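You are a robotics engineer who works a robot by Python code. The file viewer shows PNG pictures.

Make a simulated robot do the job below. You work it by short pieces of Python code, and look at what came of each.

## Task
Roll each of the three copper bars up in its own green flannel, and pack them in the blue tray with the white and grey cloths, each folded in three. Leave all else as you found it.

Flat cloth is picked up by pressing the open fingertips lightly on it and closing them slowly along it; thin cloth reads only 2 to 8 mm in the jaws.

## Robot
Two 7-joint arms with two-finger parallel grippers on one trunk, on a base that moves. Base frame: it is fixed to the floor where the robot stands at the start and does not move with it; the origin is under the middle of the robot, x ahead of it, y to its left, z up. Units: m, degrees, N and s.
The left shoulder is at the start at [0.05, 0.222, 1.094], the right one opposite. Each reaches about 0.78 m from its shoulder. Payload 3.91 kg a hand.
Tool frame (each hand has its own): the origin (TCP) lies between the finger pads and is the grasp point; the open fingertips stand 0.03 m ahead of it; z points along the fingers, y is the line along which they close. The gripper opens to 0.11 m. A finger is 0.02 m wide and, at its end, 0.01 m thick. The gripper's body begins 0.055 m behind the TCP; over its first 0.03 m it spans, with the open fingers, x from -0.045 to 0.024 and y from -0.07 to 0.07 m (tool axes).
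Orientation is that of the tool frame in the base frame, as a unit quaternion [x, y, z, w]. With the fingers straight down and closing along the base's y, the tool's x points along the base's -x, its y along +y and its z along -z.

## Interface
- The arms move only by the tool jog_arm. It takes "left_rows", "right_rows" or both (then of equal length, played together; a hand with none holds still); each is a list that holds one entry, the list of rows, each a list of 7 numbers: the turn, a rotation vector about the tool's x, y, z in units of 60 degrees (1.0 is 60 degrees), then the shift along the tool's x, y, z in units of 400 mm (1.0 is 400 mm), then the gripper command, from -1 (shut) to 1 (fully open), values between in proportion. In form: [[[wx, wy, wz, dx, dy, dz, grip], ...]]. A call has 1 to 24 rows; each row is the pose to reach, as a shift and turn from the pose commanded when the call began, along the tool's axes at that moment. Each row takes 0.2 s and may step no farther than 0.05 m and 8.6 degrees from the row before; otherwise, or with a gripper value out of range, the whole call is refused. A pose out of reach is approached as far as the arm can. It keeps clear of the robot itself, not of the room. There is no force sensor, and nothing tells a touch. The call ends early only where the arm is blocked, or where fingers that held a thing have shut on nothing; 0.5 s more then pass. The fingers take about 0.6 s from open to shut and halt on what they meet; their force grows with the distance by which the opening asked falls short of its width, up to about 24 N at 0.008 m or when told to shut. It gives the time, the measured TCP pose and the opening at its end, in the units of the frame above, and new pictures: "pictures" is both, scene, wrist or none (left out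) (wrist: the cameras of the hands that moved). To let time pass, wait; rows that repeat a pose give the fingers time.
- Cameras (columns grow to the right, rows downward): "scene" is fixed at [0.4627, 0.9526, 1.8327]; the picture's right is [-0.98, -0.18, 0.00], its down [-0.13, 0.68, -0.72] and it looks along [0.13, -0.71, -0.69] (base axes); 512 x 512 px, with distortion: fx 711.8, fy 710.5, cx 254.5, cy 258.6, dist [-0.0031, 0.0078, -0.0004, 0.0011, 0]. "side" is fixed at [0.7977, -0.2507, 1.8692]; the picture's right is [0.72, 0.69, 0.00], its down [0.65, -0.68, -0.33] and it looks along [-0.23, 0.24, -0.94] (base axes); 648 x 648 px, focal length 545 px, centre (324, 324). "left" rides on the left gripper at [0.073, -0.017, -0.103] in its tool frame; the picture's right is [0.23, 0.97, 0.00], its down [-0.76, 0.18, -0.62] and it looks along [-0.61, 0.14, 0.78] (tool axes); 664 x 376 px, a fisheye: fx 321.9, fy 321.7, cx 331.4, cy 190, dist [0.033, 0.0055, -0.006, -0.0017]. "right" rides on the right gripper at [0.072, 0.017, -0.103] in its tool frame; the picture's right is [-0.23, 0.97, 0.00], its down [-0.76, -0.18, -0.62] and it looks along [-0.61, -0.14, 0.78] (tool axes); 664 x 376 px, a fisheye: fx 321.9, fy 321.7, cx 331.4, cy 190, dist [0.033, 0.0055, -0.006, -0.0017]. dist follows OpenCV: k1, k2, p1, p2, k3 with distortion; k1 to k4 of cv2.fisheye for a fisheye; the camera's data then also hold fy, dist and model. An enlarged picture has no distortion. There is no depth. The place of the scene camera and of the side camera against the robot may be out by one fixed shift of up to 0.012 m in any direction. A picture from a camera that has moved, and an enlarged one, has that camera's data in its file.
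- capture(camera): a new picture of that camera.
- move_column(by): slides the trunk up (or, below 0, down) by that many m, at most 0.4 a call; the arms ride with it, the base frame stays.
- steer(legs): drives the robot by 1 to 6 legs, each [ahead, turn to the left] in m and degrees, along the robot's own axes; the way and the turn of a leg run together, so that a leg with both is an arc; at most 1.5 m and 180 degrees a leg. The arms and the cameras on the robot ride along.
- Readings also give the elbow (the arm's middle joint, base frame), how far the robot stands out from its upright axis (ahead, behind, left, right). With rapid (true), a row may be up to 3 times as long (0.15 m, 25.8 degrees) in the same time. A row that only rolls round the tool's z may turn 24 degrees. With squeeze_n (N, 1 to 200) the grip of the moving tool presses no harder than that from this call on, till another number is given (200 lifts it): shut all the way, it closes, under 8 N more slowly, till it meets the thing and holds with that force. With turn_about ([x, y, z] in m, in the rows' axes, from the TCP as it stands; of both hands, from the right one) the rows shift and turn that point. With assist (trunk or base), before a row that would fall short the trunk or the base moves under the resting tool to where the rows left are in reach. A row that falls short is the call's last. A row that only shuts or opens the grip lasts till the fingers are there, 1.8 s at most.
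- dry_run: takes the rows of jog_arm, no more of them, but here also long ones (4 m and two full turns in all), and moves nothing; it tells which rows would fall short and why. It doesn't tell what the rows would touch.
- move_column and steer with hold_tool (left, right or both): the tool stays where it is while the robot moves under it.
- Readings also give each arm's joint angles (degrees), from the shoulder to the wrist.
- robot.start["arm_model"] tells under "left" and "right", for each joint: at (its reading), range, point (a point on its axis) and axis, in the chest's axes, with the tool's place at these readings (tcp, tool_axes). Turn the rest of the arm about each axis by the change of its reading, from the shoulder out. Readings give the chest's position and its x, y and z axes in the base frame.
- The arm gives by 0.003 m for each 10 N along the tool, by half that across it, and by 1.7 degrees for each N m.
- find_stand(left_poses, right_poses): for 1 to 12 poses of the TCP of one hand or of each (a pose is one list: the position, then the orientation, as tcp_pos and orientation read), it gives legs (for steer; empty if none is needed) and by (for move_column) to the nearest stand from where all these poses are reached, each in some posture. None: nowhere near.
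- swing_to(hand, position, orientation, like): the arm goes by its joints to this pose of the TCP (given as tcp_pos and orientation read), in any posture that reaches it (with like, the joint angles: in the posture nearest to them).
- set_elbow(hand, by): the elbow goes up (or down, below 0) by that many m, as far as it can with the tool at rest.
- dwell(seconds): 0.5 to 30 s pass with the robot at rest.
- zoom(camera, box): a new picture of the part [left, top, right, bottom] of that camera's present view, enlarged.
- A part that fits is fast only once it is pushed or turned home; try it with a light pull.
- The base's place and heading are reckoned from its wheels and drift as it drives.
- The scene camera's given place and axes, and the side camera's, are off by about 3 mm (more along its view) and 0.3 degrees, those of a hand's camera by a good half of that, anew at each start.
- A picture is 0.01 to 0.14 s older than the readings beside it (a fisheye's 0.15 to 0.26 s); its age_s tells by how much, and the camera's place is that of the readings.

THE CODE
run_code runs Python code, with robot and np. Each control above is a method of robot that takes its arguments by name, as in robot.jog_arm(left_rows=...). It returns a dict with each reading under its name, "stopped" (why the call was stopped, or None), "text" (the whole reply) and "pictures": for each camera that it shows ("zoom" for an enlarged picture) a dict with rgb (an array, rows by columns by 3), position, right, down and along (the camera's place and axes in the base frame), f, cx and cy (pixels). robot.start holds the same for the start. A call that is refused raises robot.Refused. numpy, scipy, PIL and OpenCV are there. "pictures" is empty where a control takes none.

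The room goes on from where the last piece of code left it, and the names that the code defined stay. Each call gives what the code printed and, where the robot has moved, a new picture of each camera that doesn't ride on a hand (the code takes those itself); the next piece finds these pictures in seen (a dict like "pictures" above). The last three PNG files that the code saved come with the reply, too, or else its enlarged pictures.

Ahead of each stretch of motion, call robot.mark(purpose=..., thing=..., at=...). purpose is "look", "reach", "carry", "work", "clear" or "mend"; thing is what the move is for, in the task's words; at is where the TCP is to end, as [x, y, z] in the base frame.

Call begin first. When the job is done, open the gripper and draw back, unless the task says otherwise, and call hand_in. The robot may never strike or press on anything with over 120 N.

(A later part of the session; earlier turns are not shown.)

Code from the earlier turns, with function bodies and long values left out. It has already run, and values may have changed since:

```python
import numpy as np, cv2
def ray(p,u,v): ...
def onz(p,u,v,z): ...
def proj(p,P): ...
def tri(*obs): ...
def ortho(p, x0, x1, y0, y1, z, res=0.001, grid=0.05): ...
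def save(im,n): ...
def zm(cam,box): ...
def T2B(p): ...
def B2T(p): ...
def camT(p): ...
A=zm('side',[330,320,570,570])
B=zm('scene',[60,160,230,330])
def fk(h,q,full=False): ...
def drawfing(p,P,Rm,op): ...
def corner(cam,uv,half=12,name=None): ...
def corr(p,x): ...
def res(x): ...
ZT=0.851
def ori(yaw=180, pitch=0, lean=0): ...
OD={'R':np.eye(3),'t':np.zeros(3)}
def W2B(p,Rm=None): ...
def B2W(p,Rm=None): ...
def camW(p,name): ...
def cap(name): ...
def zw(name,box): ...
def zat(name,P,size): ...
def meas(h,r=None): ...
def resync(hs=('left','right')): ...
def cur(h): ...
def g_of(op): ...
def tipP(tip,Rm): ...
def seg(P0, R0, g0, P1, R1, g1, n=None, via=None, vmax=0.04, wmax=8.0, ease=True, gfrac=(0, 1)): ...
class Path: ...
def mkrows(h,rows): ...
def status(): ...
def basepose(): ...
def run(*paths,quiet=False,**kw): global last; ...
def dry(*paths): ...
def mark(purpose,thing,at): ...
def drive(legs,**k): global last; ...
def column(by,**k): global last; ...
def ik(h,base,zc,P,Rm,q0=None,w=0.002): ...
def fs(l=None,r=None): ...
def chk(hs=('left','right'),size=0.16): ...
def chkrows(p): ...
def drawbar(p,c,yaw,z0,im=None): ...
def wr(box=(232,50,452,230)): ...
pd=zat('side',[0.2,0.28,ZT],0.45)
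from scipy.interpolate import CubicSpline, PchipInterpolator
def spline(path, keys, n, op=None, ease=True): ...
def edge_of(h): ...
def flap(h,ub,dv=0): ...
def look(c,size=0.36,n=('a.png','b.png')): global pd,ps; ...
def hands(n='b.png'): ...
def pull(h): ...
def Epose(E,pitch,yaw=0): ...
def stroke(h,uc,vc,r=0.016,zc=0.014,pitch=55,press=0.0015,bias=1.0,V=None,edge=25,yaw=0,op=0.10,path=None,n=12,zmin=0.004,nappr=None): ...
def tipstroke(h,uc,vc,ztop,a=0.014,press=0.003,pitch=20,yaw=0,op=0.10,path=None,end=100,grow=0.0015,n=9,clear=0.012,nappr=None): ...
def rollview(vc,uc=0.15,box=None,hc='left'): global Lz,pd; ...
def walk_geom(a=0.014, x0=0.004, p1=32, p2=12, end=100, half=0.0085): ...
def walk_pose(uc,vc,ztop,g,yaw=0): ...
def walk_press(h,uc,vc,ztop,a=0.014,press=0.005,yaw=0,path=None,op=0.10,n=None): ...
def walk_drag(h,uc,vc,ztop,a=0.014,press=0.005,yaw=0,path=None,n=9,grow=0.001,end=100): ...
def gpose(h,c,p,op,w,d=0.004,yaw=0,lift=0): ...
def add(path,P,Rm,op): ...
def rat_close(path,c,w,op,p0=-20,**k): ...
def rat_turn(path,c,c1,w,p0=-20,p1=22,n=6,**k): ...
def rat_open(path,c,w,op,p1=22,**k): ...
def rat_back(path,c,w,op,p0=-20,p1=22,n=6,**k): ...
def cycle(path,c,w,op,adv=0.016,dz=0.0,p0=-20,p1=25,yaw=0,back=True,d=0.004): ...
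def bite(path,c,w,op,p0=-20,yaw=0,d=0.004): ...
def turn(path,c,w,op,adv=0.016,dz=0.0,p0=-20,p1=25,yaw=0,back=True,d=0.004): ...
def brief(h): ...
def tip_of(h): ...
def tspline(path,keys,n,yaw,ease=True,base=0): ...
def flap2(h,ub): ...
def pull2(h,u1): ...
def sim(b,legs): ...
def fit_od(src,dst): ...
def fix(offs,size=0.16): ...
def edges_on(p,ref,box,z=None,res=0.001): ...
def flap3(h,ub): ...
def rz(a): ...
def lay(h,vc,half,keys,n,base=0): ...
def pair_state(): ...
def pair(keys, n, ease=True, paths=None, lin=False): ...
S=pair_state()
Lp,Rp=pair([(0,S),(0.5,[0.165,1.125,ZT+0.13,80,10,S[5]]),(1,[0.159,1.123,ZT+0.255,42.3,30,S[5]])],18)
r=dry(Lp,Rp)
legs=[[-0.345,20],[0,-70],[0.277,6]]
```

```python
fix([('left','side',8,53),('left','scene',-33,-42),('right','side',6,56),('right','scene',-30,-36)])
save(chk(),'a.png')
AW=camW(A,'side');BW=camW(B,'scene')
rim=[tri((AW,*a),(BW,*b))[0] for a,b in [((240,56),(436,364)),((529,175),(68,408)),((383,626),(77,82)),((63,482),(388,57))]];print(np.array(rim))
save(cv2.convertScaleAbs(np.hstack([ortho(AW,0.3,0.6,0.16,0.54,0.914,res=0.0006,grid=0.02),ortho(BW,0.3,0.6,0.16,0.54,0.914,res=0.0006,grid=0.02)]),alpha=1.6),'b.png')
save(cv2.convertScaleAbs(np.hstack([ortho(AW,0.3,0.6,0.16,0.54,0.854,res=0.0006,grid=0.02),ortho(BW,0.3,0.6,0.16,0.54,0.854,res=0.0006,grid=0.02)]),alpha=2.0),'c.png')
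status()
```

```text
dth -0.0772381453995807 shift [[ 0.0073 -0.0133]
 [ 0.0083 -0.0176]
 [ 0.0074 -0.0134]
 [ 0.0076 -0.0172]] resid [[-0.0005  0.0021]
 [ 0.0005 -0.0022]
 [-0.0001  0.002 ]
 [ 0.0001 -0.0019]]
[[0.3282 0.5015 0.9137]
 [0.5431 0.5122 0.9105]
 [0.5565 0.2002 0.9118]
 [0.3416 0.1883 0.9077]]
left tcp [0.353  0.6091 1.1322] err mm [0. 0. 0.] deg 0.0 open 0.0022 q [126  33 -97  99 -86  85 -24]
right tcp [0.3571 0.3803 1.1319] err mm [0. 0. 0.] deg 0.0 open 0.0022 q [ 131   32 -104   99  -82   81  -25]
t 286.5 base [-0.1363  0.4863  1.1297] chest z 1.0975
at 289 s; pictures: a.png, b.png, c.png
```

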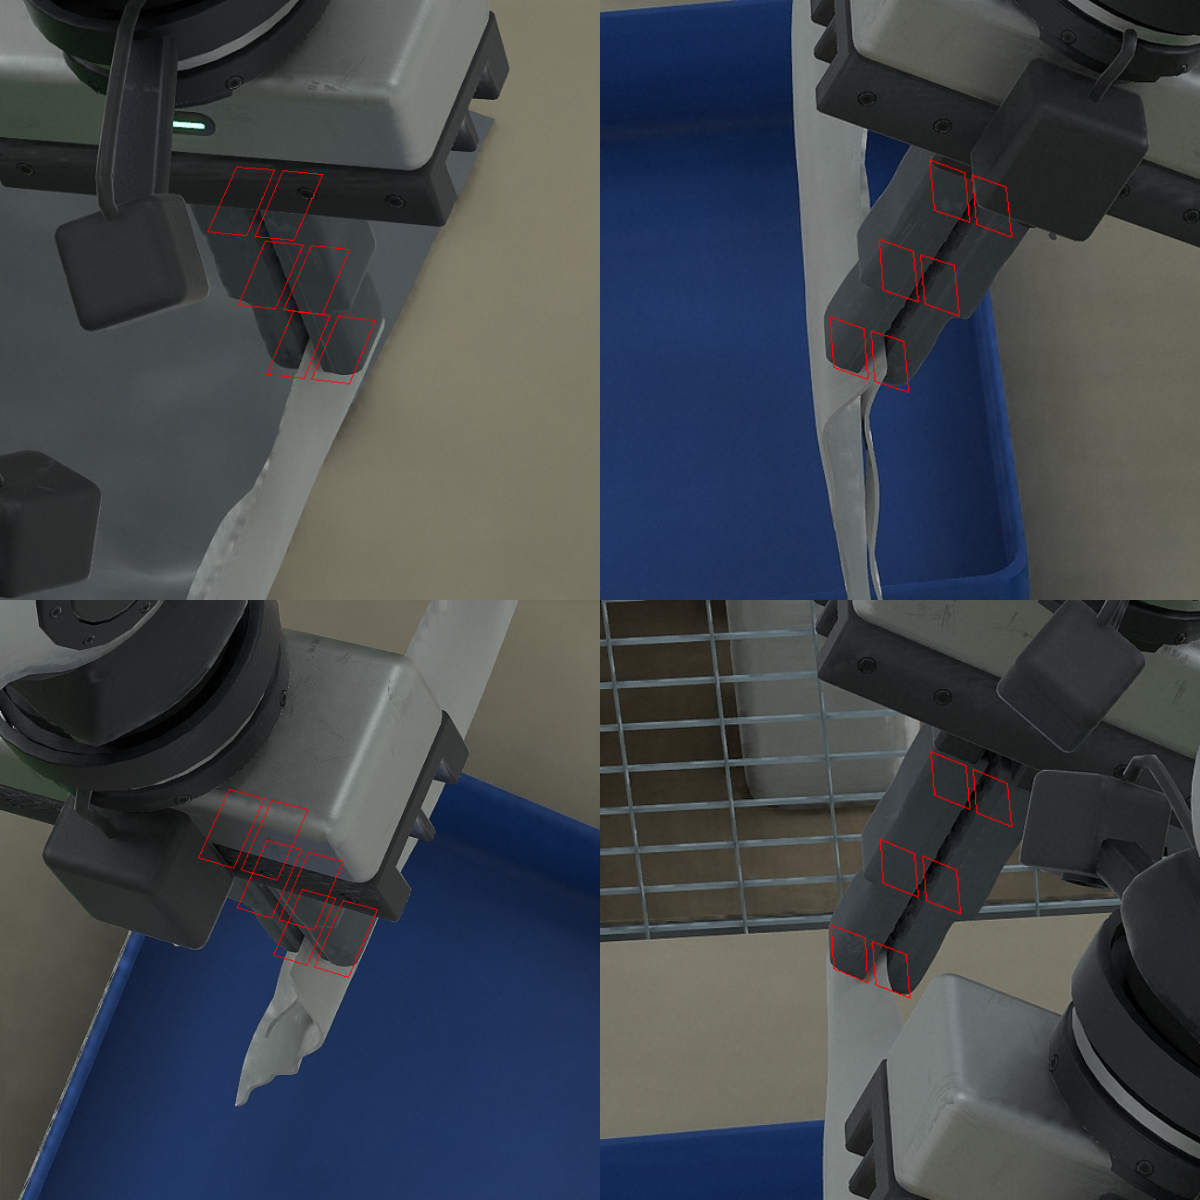

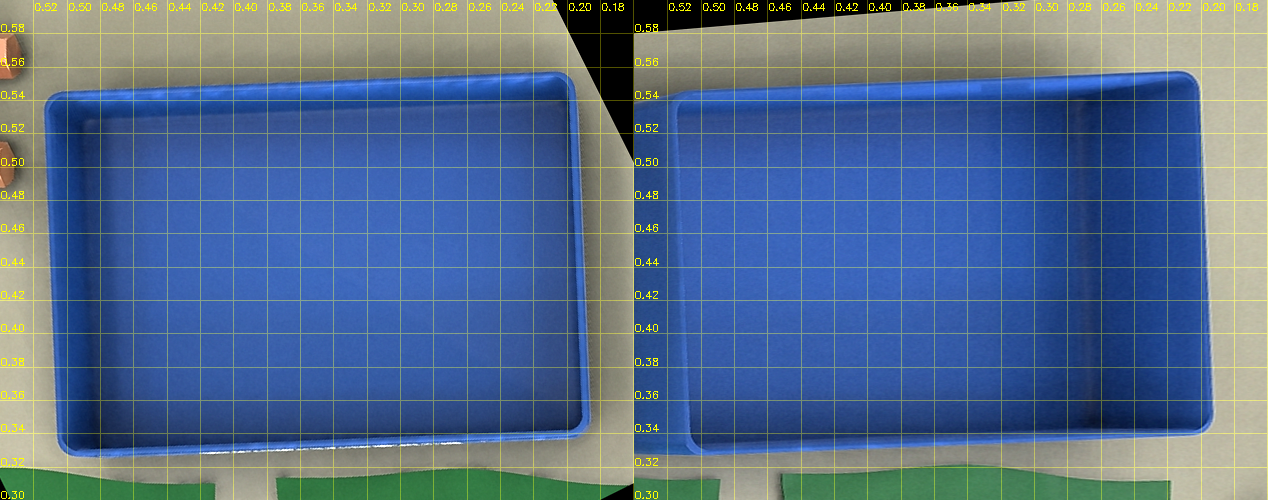

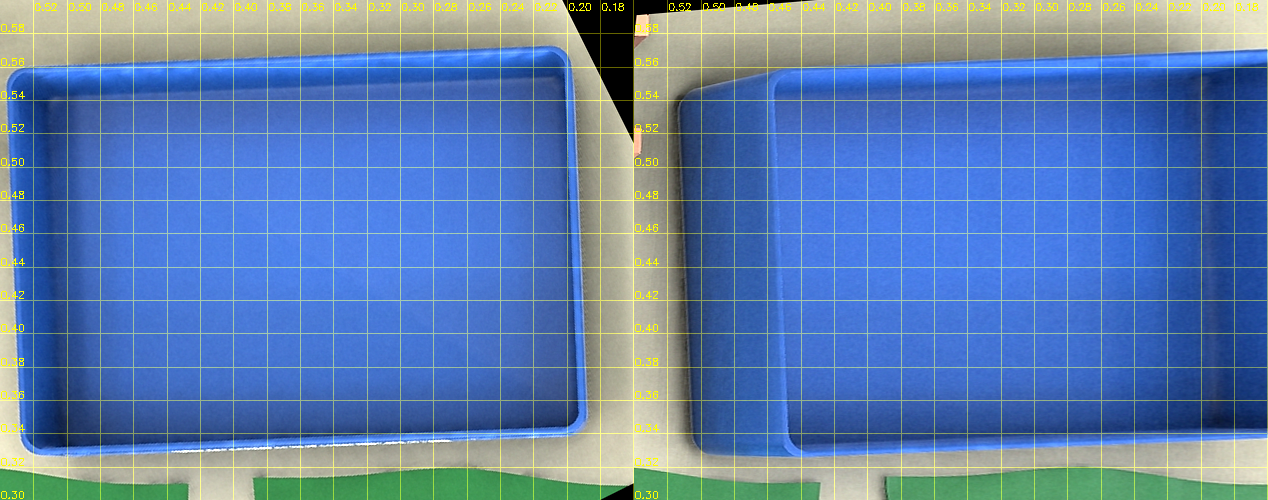

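```python
OD['t']=OD['t']+[0,0.0005,0]
TC=np.array([0.4425,0.3505,0.855]);TY=2.4
def tr(x,h,y=0): return TC+rz(TY)@np.array([x,y,h])
S=pair_state();print(S);H=S[5]
Lp,Rp=pair([(0,S),(0.6,np.r_[tr(-0.02,0.255,0.005),TY,30,H]),(1,np.r_[tr(-0.012,0.182),TY,30,H])],15)
print(chkrows(Lp),chkrows(Rp))
mark('carry','white cloth into the tray',Lp.P)
r=dry(Lp,Rp)
if 'every row' in r['text']: run(Lp,Rp)
look([0.45,0.35,ZT+.08],0.42);hands()
```

```text
[ 0.37    0.4953  1.1061  1.0291 30.      0.1145]
(np.float64(0.028), np.float64(0.3)) (np.float64(0.028), np.float64(0.5))
dry 15 rows: every row is in reach
left tcp [0.4118 0.4641 1.0631] err mm [1.1 0.3 0.1] deg 0.2 open 0.0022 q [ 115    4 -100   74  -92   79  -19]
right tcp [0.4211 0.2353 1.0627] err mm [ 0.8  0.3 -0.3] deg 0.2 open 0.0022 q [ 121   50 -109   94  -90   72  -48]
t 292.1 base [-0.1357  0.4868  1.1297] chest z 1.0972
at 293 s; pictures: scene, side, a.png, b.png
```

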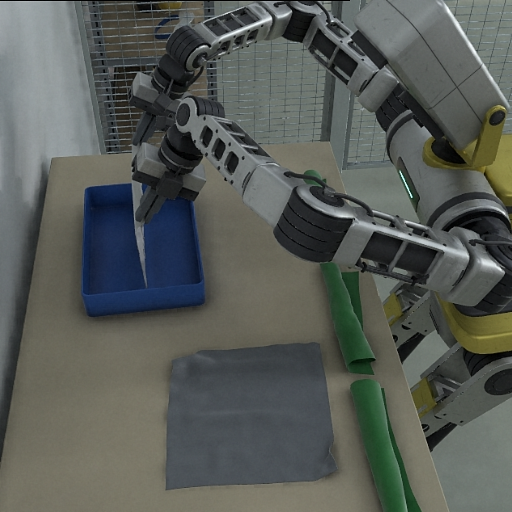

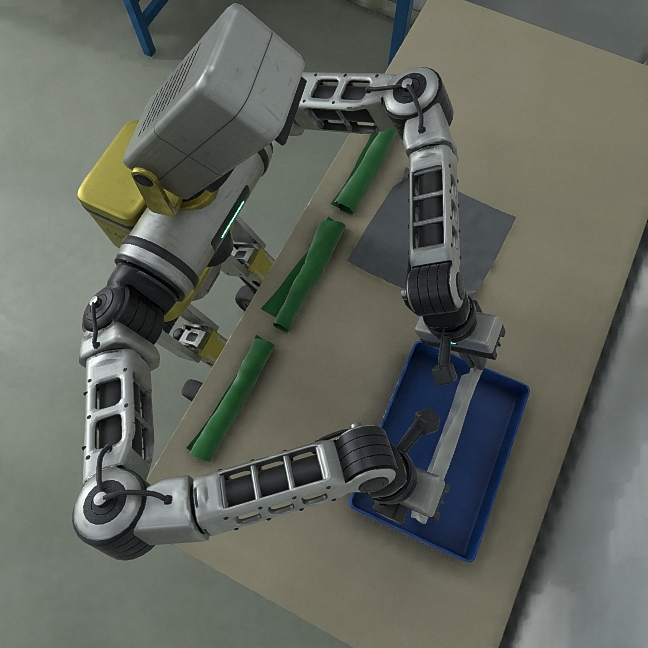

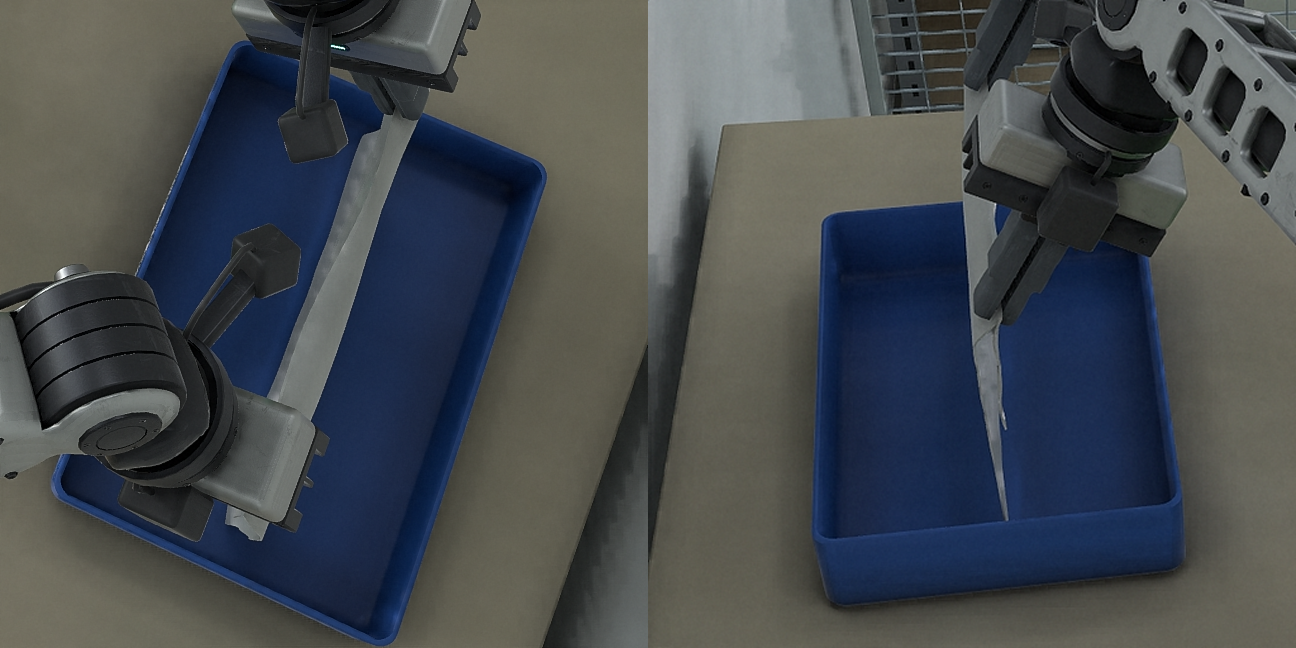

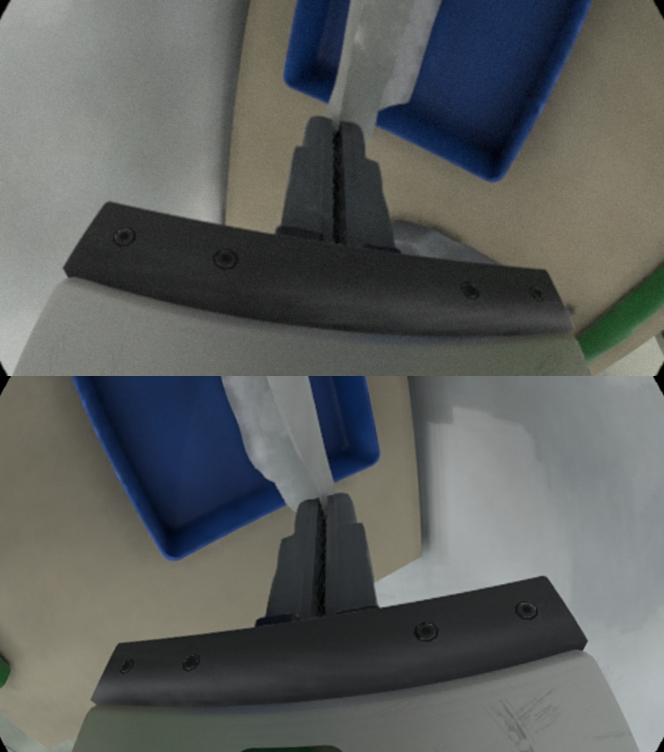

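```python
import inspect
print(pair_state())
```

```text
[ 0.4305  0.35    1.037   2.4    30.      0.1145]
at 293 s; pictures: none, as the robot has not moved
```

```python
look(tr(0,0.08),0.5);hands()
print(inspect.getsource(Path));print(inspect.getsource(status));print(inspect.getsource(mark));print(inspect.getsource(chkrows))
status()
```

```text
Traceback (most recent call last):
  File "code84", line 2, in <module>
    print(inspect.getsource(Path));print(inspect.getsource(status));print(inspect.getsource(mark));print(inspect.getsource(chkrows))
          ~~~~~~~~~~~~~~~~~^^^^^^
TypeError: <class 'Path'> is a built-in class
at 293 s; pictures: a.png, b.png
```

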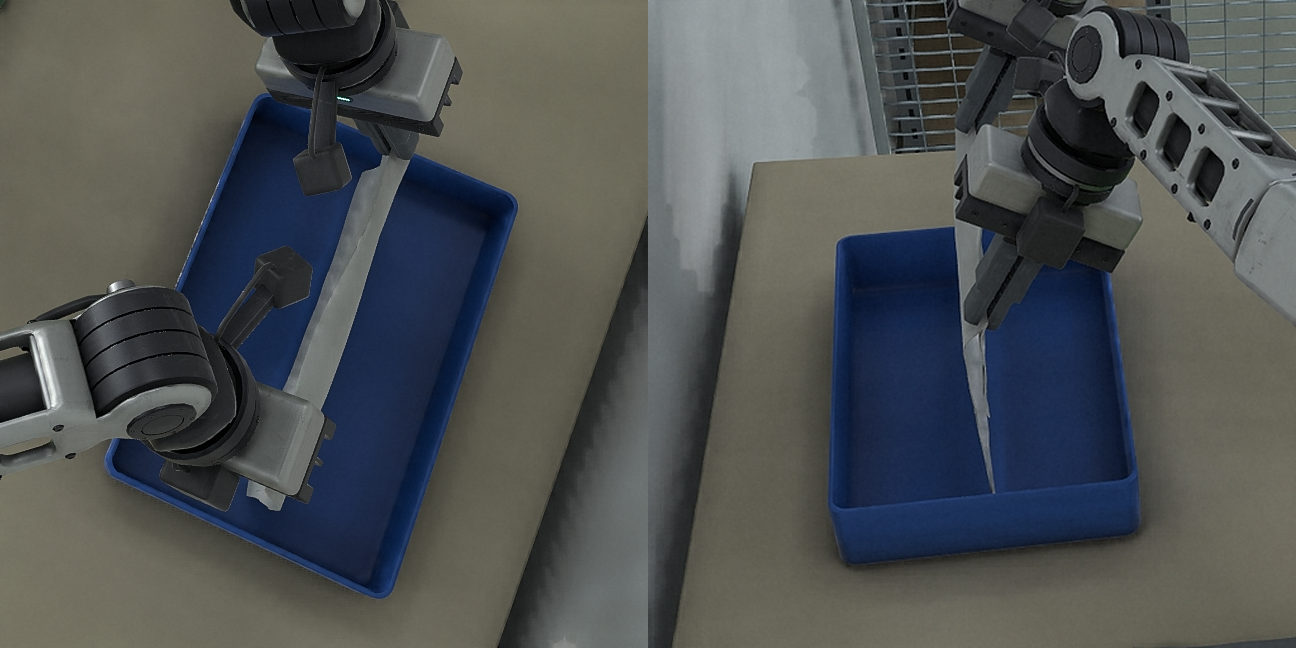

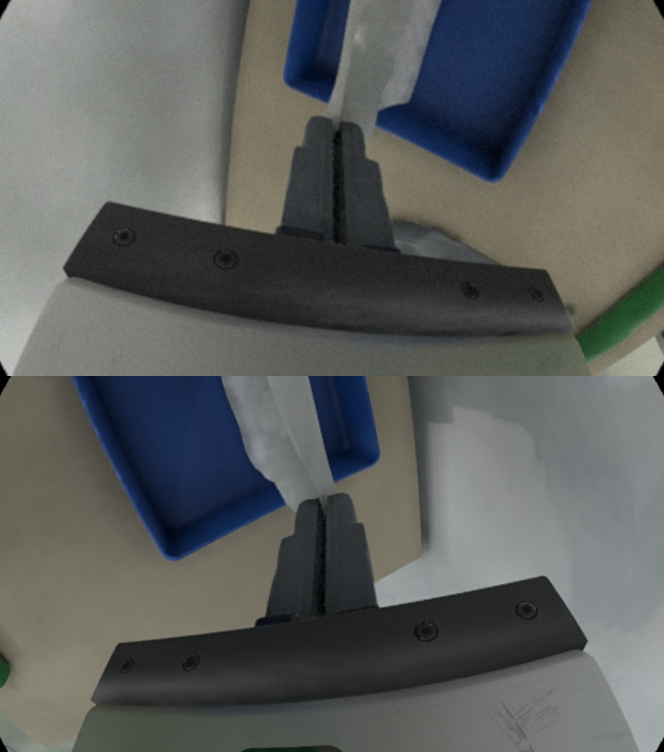

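```python
s0=pair_state();H=s0[5]
K=lambda x,h,p,hh=None:np.r_[tr(x,h),TY,p,H if hh is None else hh]
keys=[(0,s0),(0.14,K(-0.003,0.164,30)),(0.57,K(0.042,0.122,30)),(1,K(0.087,0.080,30))]
Lp,Rp=pair(keys,11)
r=dry(Lp,Rp)
if 'every row' in r['text']:
    mark('work','white cloth',tr(0.087,0.106))
    run(Lp,Rp);look(tr(0.03,0.04),0.45);hands()
```

```text
dry 11 rows: every row is in reach
left tcp [0.5101 0.4684 0.9611] err mm [0.5 0.5 0.1] deg 0.3 open 0.0022 q [ 100   -7 -106   43  -95   67  -35]
right tcp [0.5197 0.2396 0.961 ] err mm [0.4 0.4 0. ] deg 0.2 open 0.0022 q [ 105   37 -111   69  -91   58  -57]
t 295.2 base [-0.1357  0.4868  1.1297] chest z 1.0968
at 296 s; pictures: scene, side, a.png, b.png
```

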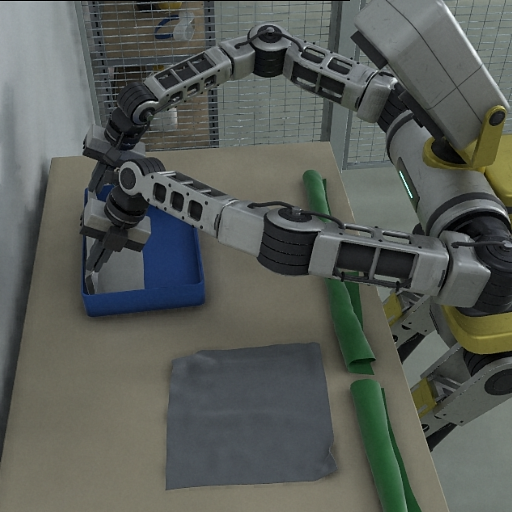

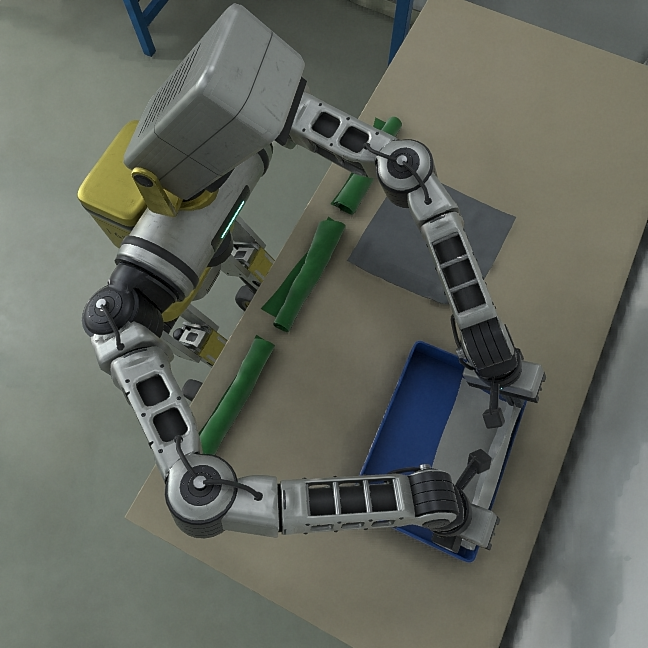

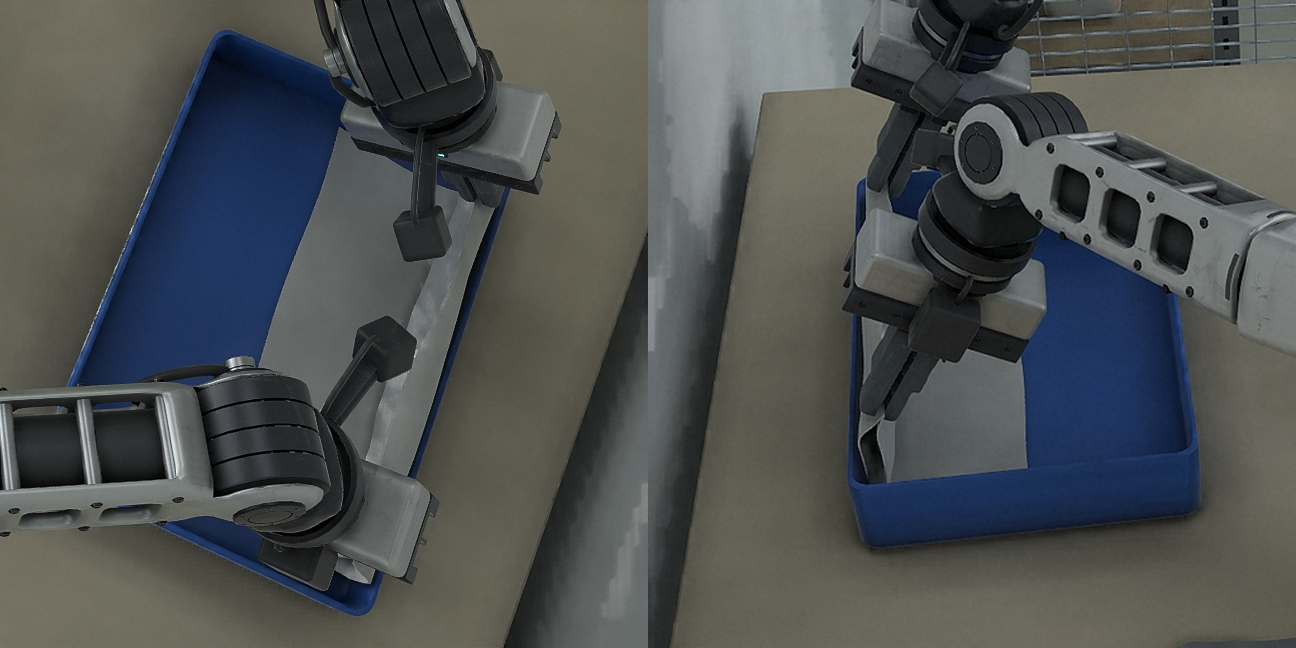

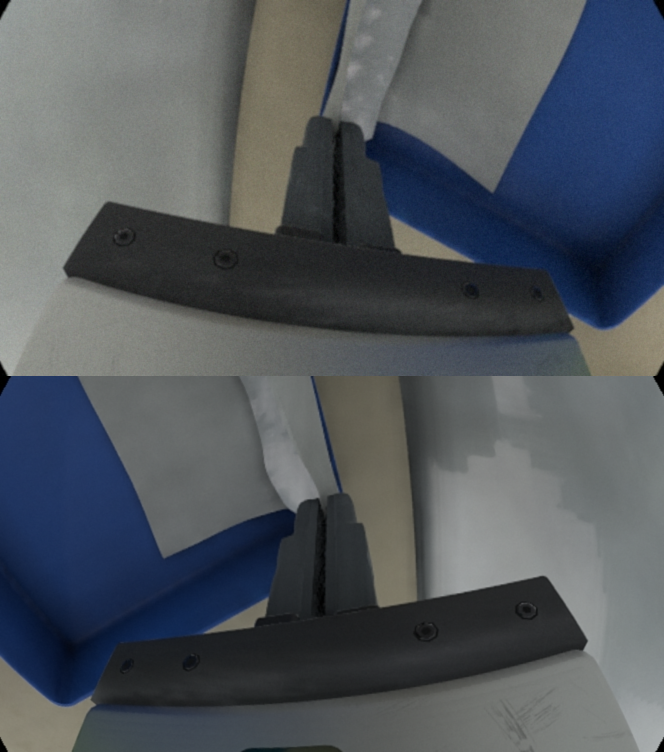

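```python
def T(p): return rz(-TY)@(np.array(p)-TC)
for px in [(337,128),(305,235),(261,358)]: print('hem side',T(onz(pd,*px,0.856)).round(4))
z=zat('scene',tr(0.07,0.04,0.12),0.2);save(cv2.resize(z['rgb'],(900,900),interpolation=cv2.INTER_CUBIC),'c.png')
```

```text
hem side [-0.0021  0.1426  0.001 ]
hem side [0.0029 0.0608 0.001 ]
hem side [ 0.0038 -0.0304  0.001 ]
at 296 s; pictures: c.png
```

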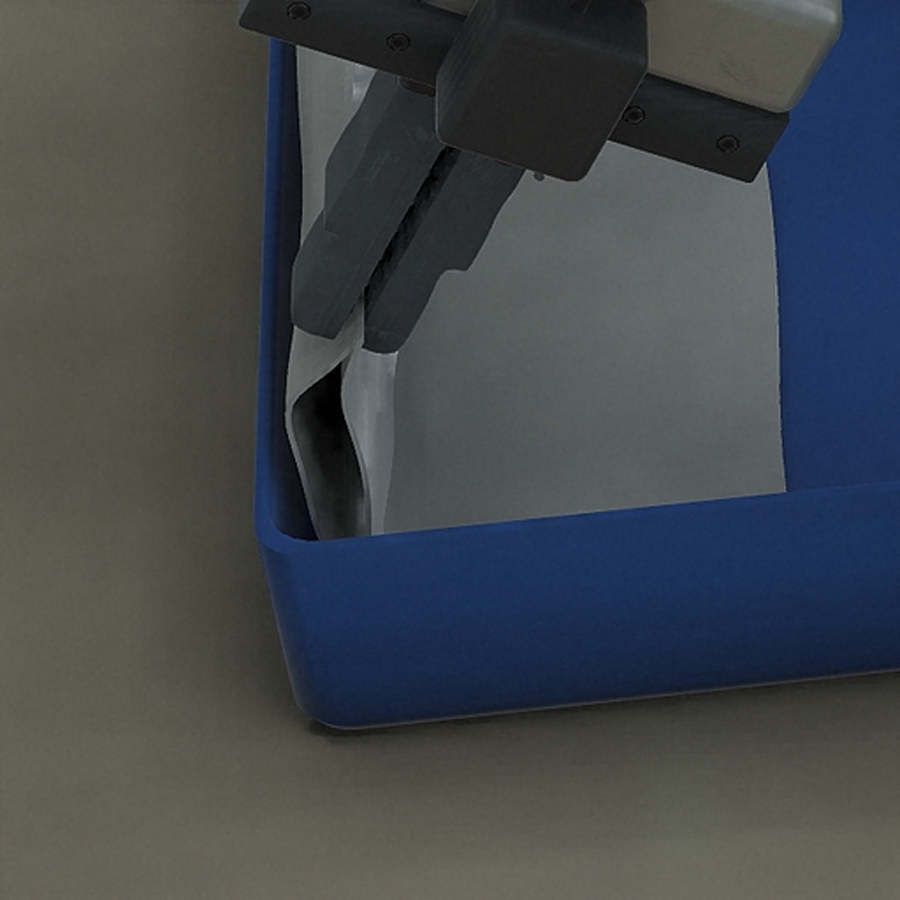

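```python
s0=pair_state()
keys=[(0,s0),(0.18,K(0.080,0.066,30)),(0.57,K(0.050,0.042,28)),(1,K(0.022,0.012,25))]
Lp,Rp=pair(keys,10)
r=dry(Lp,Rp)
if 'every row' in r['text']:
    mark('work','white cloth',tr(0.01,0.039))
    run(Lp,Rp);look(tr(0.03,0.02),0.42);hands()
```

```text
dry 10 rows: every row is in reach
left tcp [0.4476 0.4657 0.8944] err mm [0.6 0.5 0.2] deg 0.2 open 0.0022 q [  98   -1 -110   64  -98   66  -20]
right tcp [0.4563 0.2373 0.8948] err mm [-0.3  0.7  0.6] deg 0.2 open 0.0022 q [ 103   44 -116   86  -97   55  -46]
t 298.4 base [-0.1357  0.4868  1.1297] chest z 1.097
at 298 s; pictures: scene, side, a.png, b.png
```

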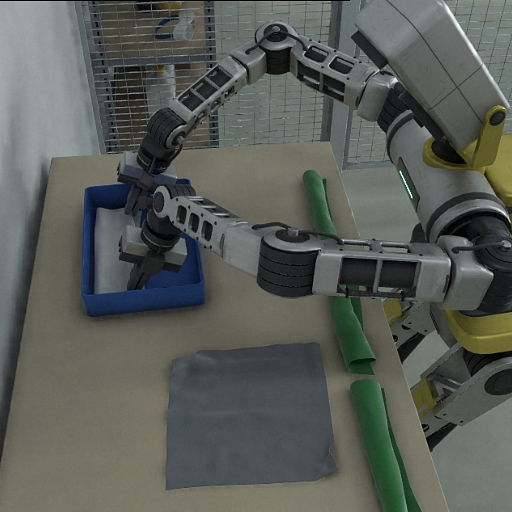

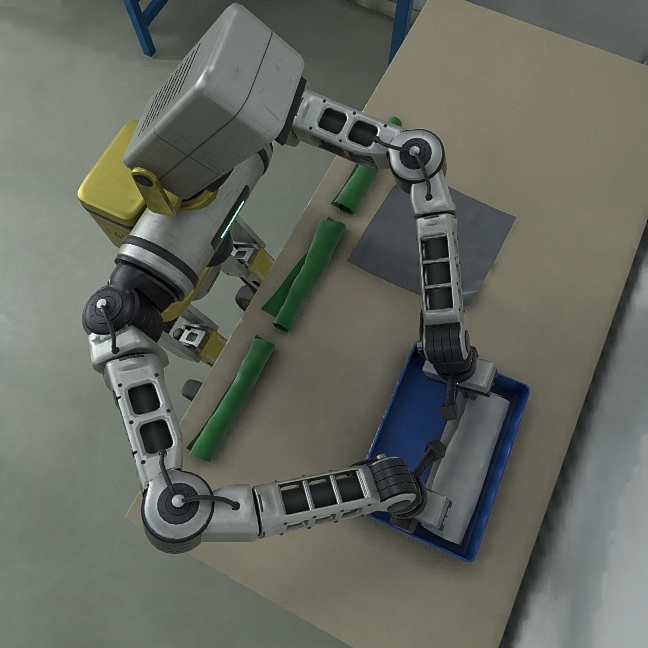

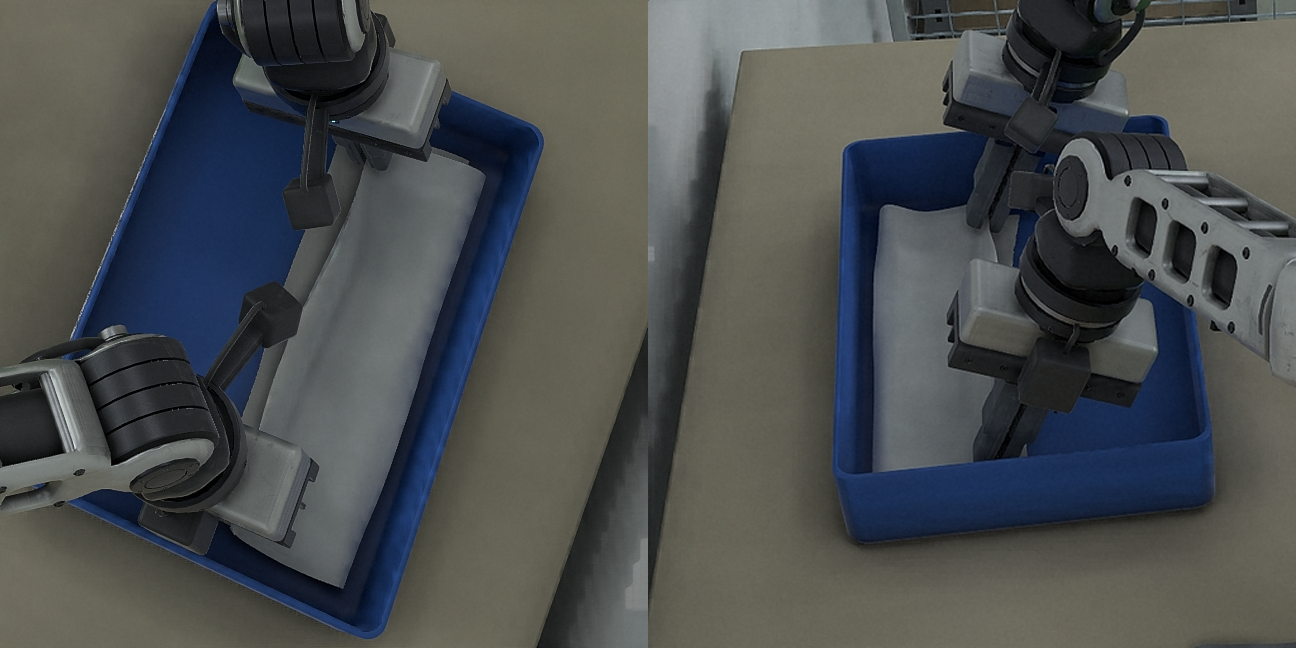

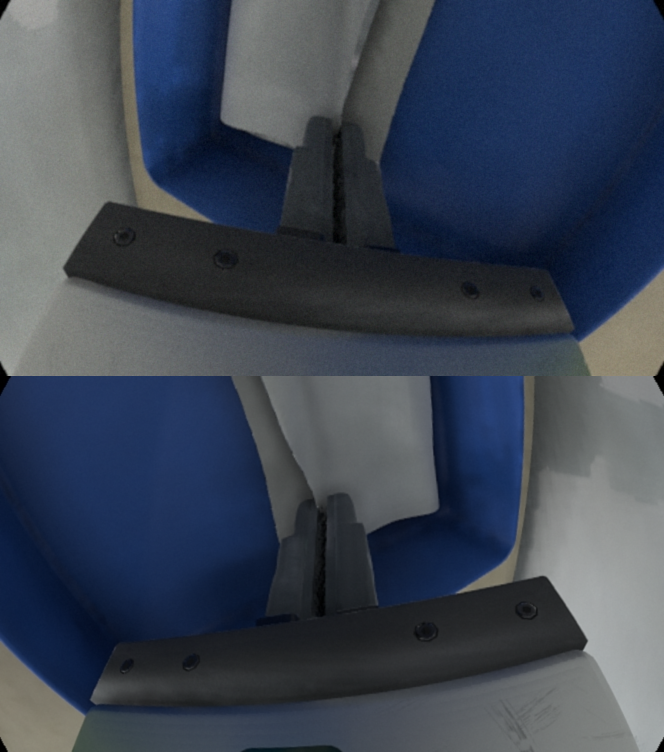

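```python
for px in [(485,174),(440,305),(400,440),(343,587)]: print('far fold',T(onz(pd,*px,0.862)).round(4))
for px in [(362,175),(330,255),(290,335),(262,420)]: print('near fold',T(onz(pd,*px,0.87)).round(4))
for px in [(303,235),(285,283),(243,418)]: print('hem',T(onz(pd,*px,0.856)).round(4))
zs=zat('scene',(0.27,0.745,ZT),0.42);zd=zat('side',(0.27,0.745,ZT),0.42)
save(np.hstack([ortho(zs,0.06,0.46,0.55,0.95,ZT+0.001,res=0.0006),ortho(zd,0.06,0.46,0.55,0.95,ZT+0.001,res=0.0006)]),'a.png')
save(cv2.resize(zs['rgb'],(1024,1024),interpolation=cv2.INTER_CUBIC),'b.png')
save(wr((182,20,482,230)),'c.png')
```

```text
far fold [0.094  0.1343 0.007 ]
far fold [0.0935 0.0436 0.007 ]
far fold [ 0.0966 -0.0434  0.007 ]
far fold [ 0.0925 -0.1361  0.007 ]
near fold [0.0208 0.0992 0.015 ]
near fold [0.0191 0.043  0.015 ]
near fold [ 0.013  -0.0133  0.015 ]
near fold [ 0.0147 -0.0676  0.015 ]
hem [0.0013 0.0512 0.001 ]
hem [0.0012 0.0181 0.001 ]
hem [ 0.0057 -0.0696  0.001 ]
at 298 s; pictures: a.png, b.png, c.png
```

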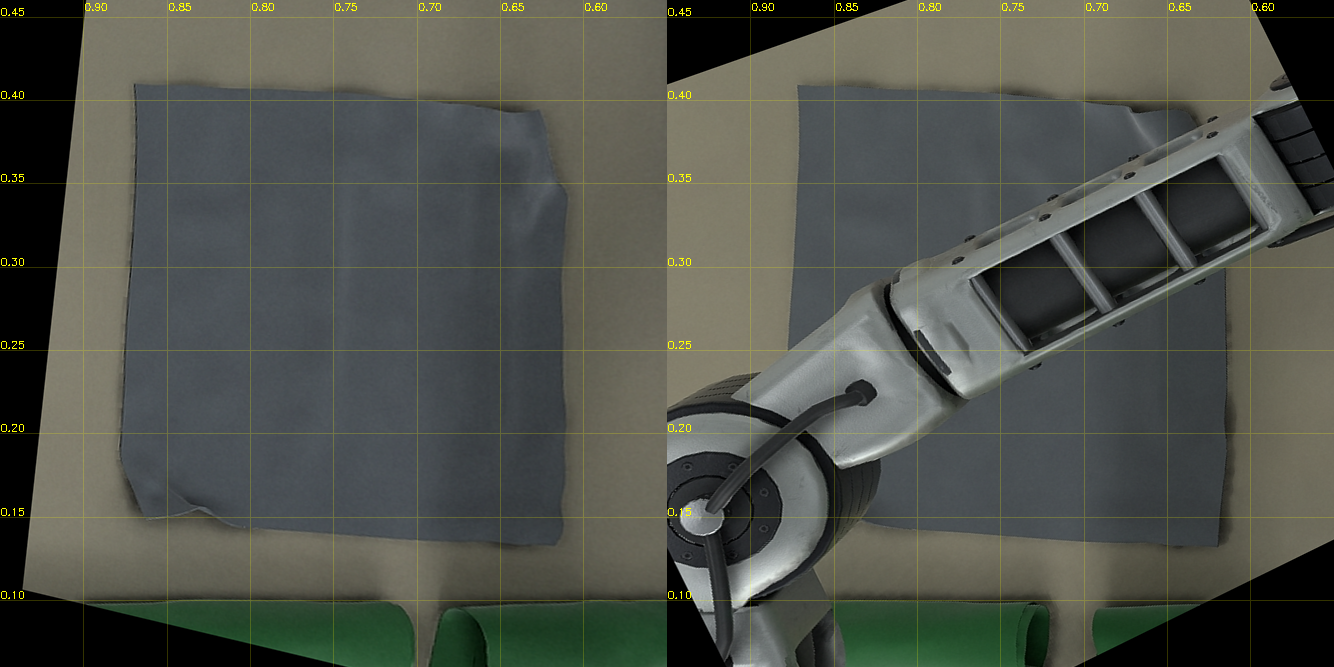

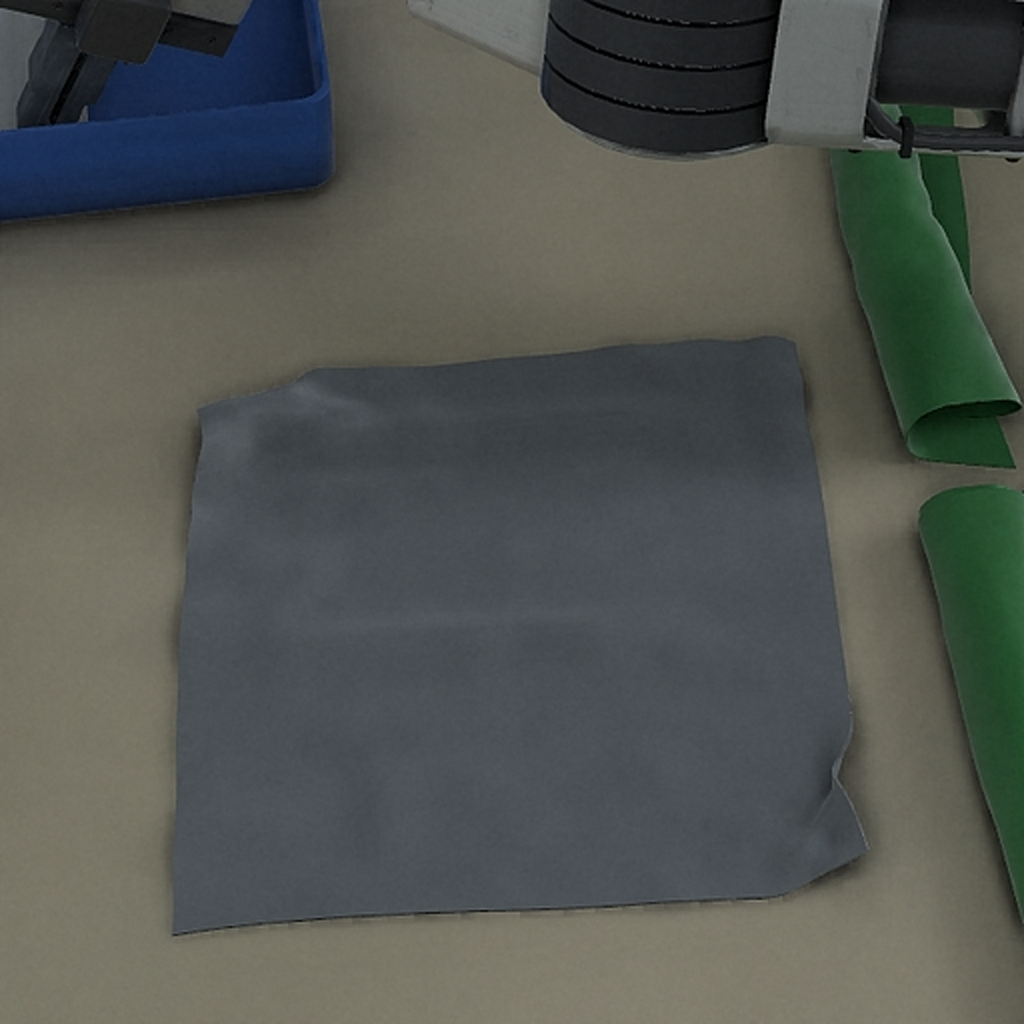

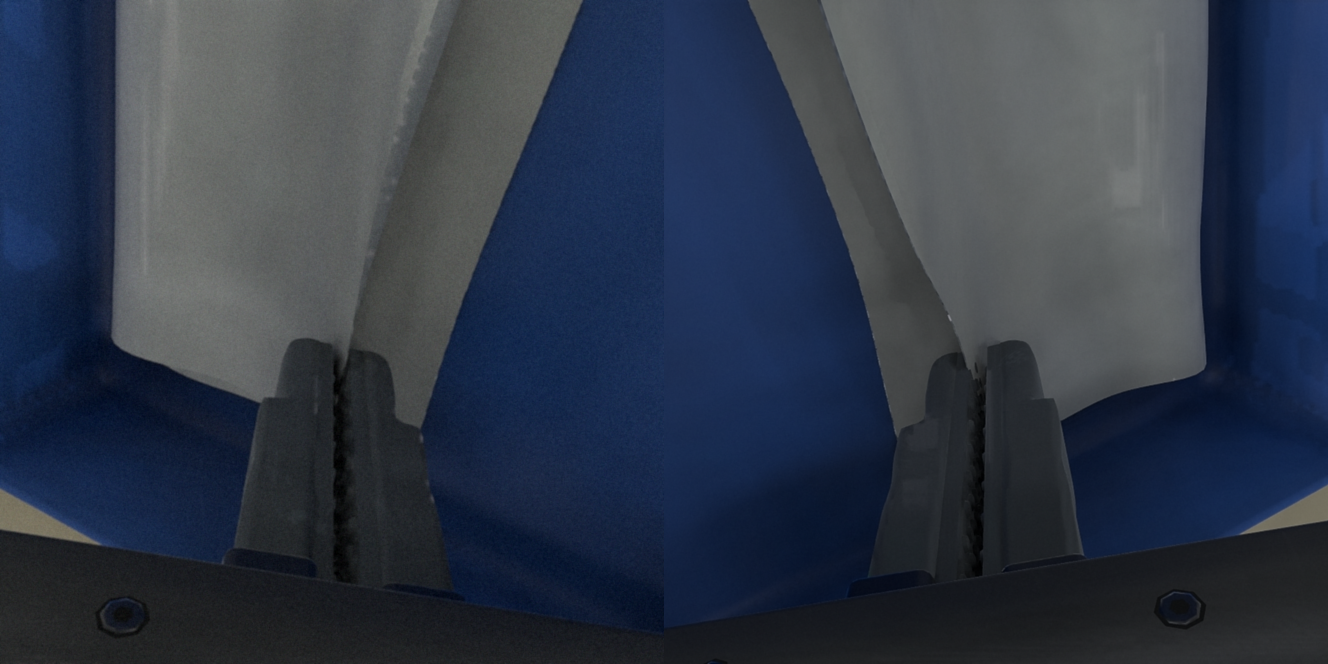

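```python
def prow(Lp,Rp,k,op):
    l=rz(k[3])@np.array([0,1.,0])
    for p,sg in((Lp,1),(Rp,-1)):
        Rm=rz(k[3])@ori(90*sg,k[4]);add(p,tipP(k[:3]+sg*k[5]*l,Rm),Rm,op)
Lp,Rp=Path('left'),Path('right')
for x,h,p,op in [(0.021,0.013,25,0.012),(0.018,0.014,24,0.022),(0.009,0.0145,22,0.022),(-0.002,0.016,20,0.022),(-0.009,0.024,19,0.022),(-0.014,0.045,18,0.024),(-0.018,0.075,17,0.028),(-0.020,0.09,16,0.03)]:
    prow(Lp,Rp,K(x,h,p),op)
r=dry(Lp,Rp)
if 'every row' in r['text']:
    mark('clear','white cloth',tr(-0.028,0.119))
    run(Lp,Rp);look(tr(0.03,0.02),0.42);hands()
```

```text
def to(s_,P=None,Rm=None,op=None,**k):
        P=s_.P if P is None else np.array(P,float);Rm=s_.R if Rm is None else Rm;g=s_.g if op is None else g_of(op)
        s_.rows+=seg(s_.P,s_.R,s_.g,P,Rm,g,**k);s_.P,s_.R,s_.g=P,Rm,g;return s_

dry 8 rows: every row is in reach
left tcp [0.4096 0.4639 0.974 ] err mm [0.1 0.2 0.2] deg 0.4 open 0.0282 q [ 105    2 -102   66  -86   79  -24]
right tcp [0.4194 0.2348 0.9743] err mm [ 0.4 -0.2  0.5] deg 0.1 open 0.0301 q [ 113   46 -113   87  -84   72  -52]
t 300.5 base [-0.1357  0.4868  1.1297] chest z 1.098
at 300 s; pictures: scene, side, a.png, b.png
```

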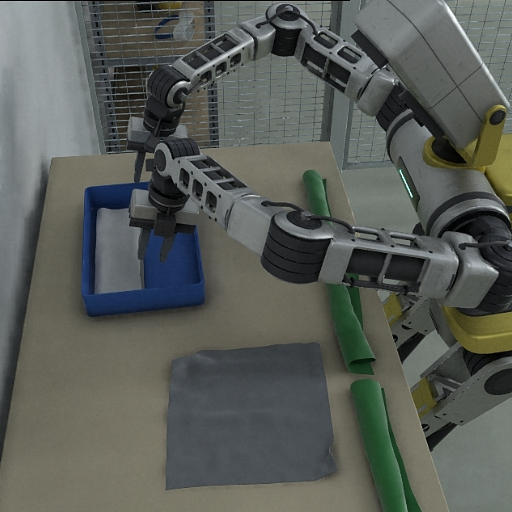

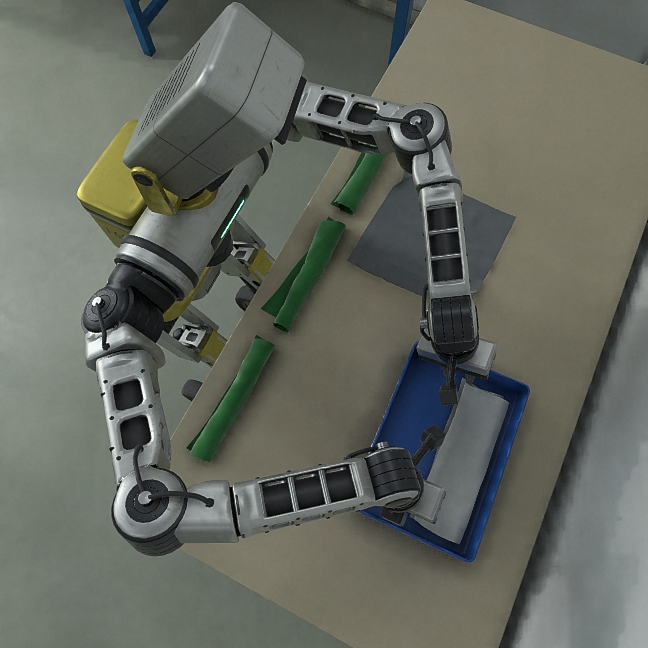

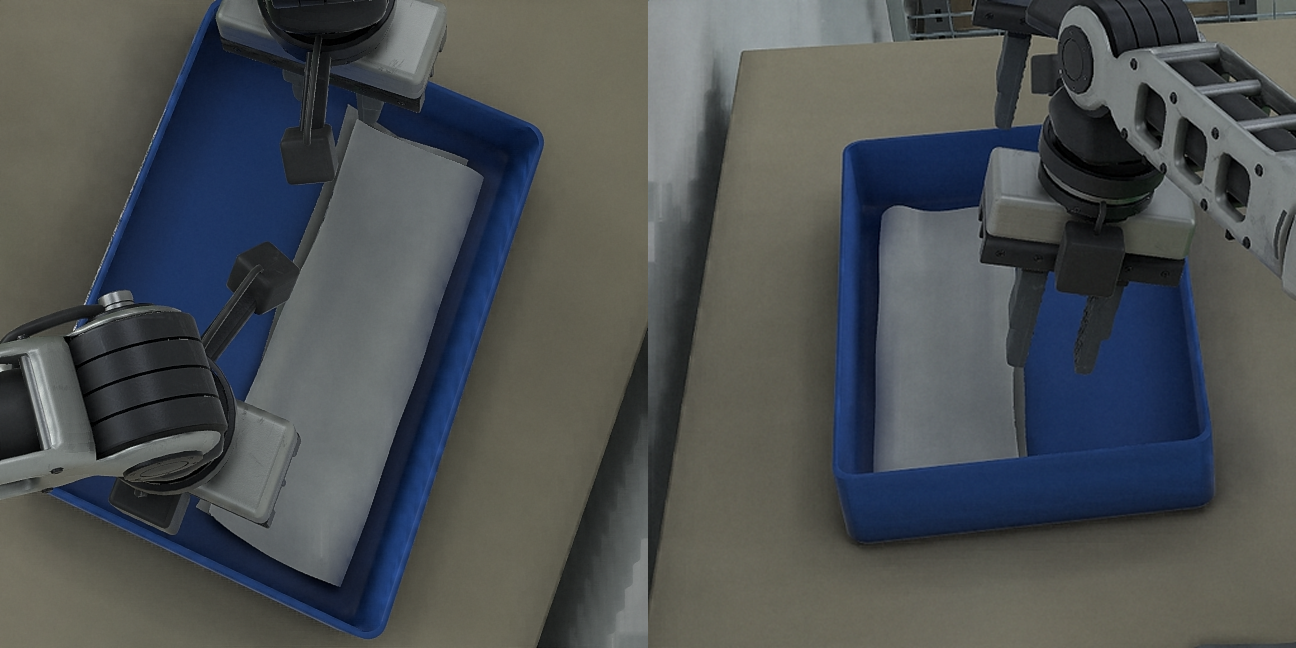

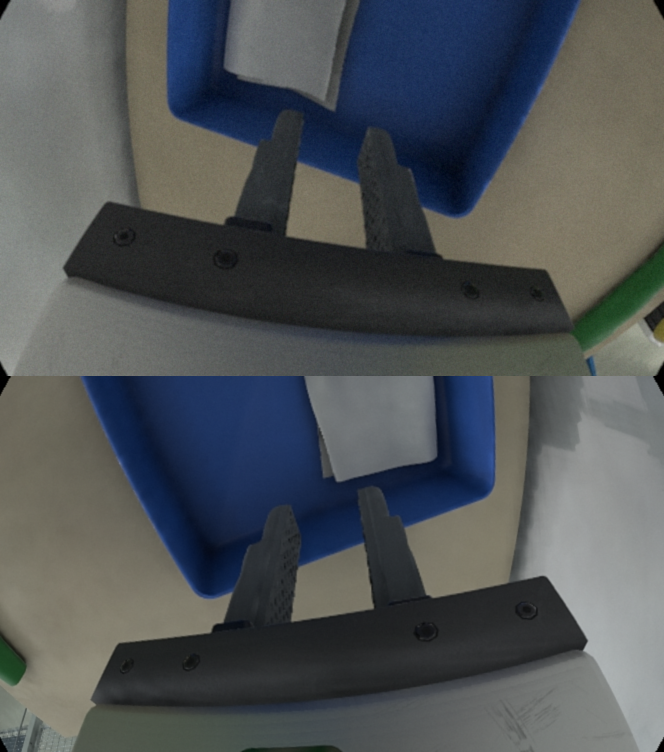

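```python
s0=pair_state();HG=0.1115
G=np.array([0.2265,0.7455,ZT,-3,0,HG])
Lp,Rp=Path('left'),Path('right');Lp.g=Rp.g=g_of(0.04)
keys=[(0,s0),(0.55,[0.305,0.615,0.952,-1,7,0.113]),(0.8,[0.243,0.722,0.922,-2.5,2,0.112]),(1,G+[0,0,0.018,0,0,0])]
Lp,Rp=pair(keys,16,paths=(Lp,Rp))
print(chkrows(Lp),chkrows(Rp))
r=dry(Lp,Rp)
if 'every row' in r['text']:
    mark('reach','grey cloth',G[:3]+[0,0,0.03])
    run(Lp,Rp);look(G[:3],0.45);hands()
```

```text
(np.float64(0.042), np.float64(1.7)) (np.float64(0.043), np.float64(1.7))
dry 16 rows: every row is in reach
left tcp [0.2321 0.8572 0.8989] err mm [-0.2  0.4 -0.1] deg 0.3 open 0.0403 q [ 107   79 -111  114  -89   85  -59]
right tcp [0.2207 0.6341 0.8993] err mm [ 0.  -0.   0.3] deg 0.2 open 0.04 q [ 105  -13 -107   80  -72   74    2]
t 304.1 base [-0.1357  0.4868  1.1297] chest z 1.0977
at 304 s; pictures: scene, side, a.png, b.png
```

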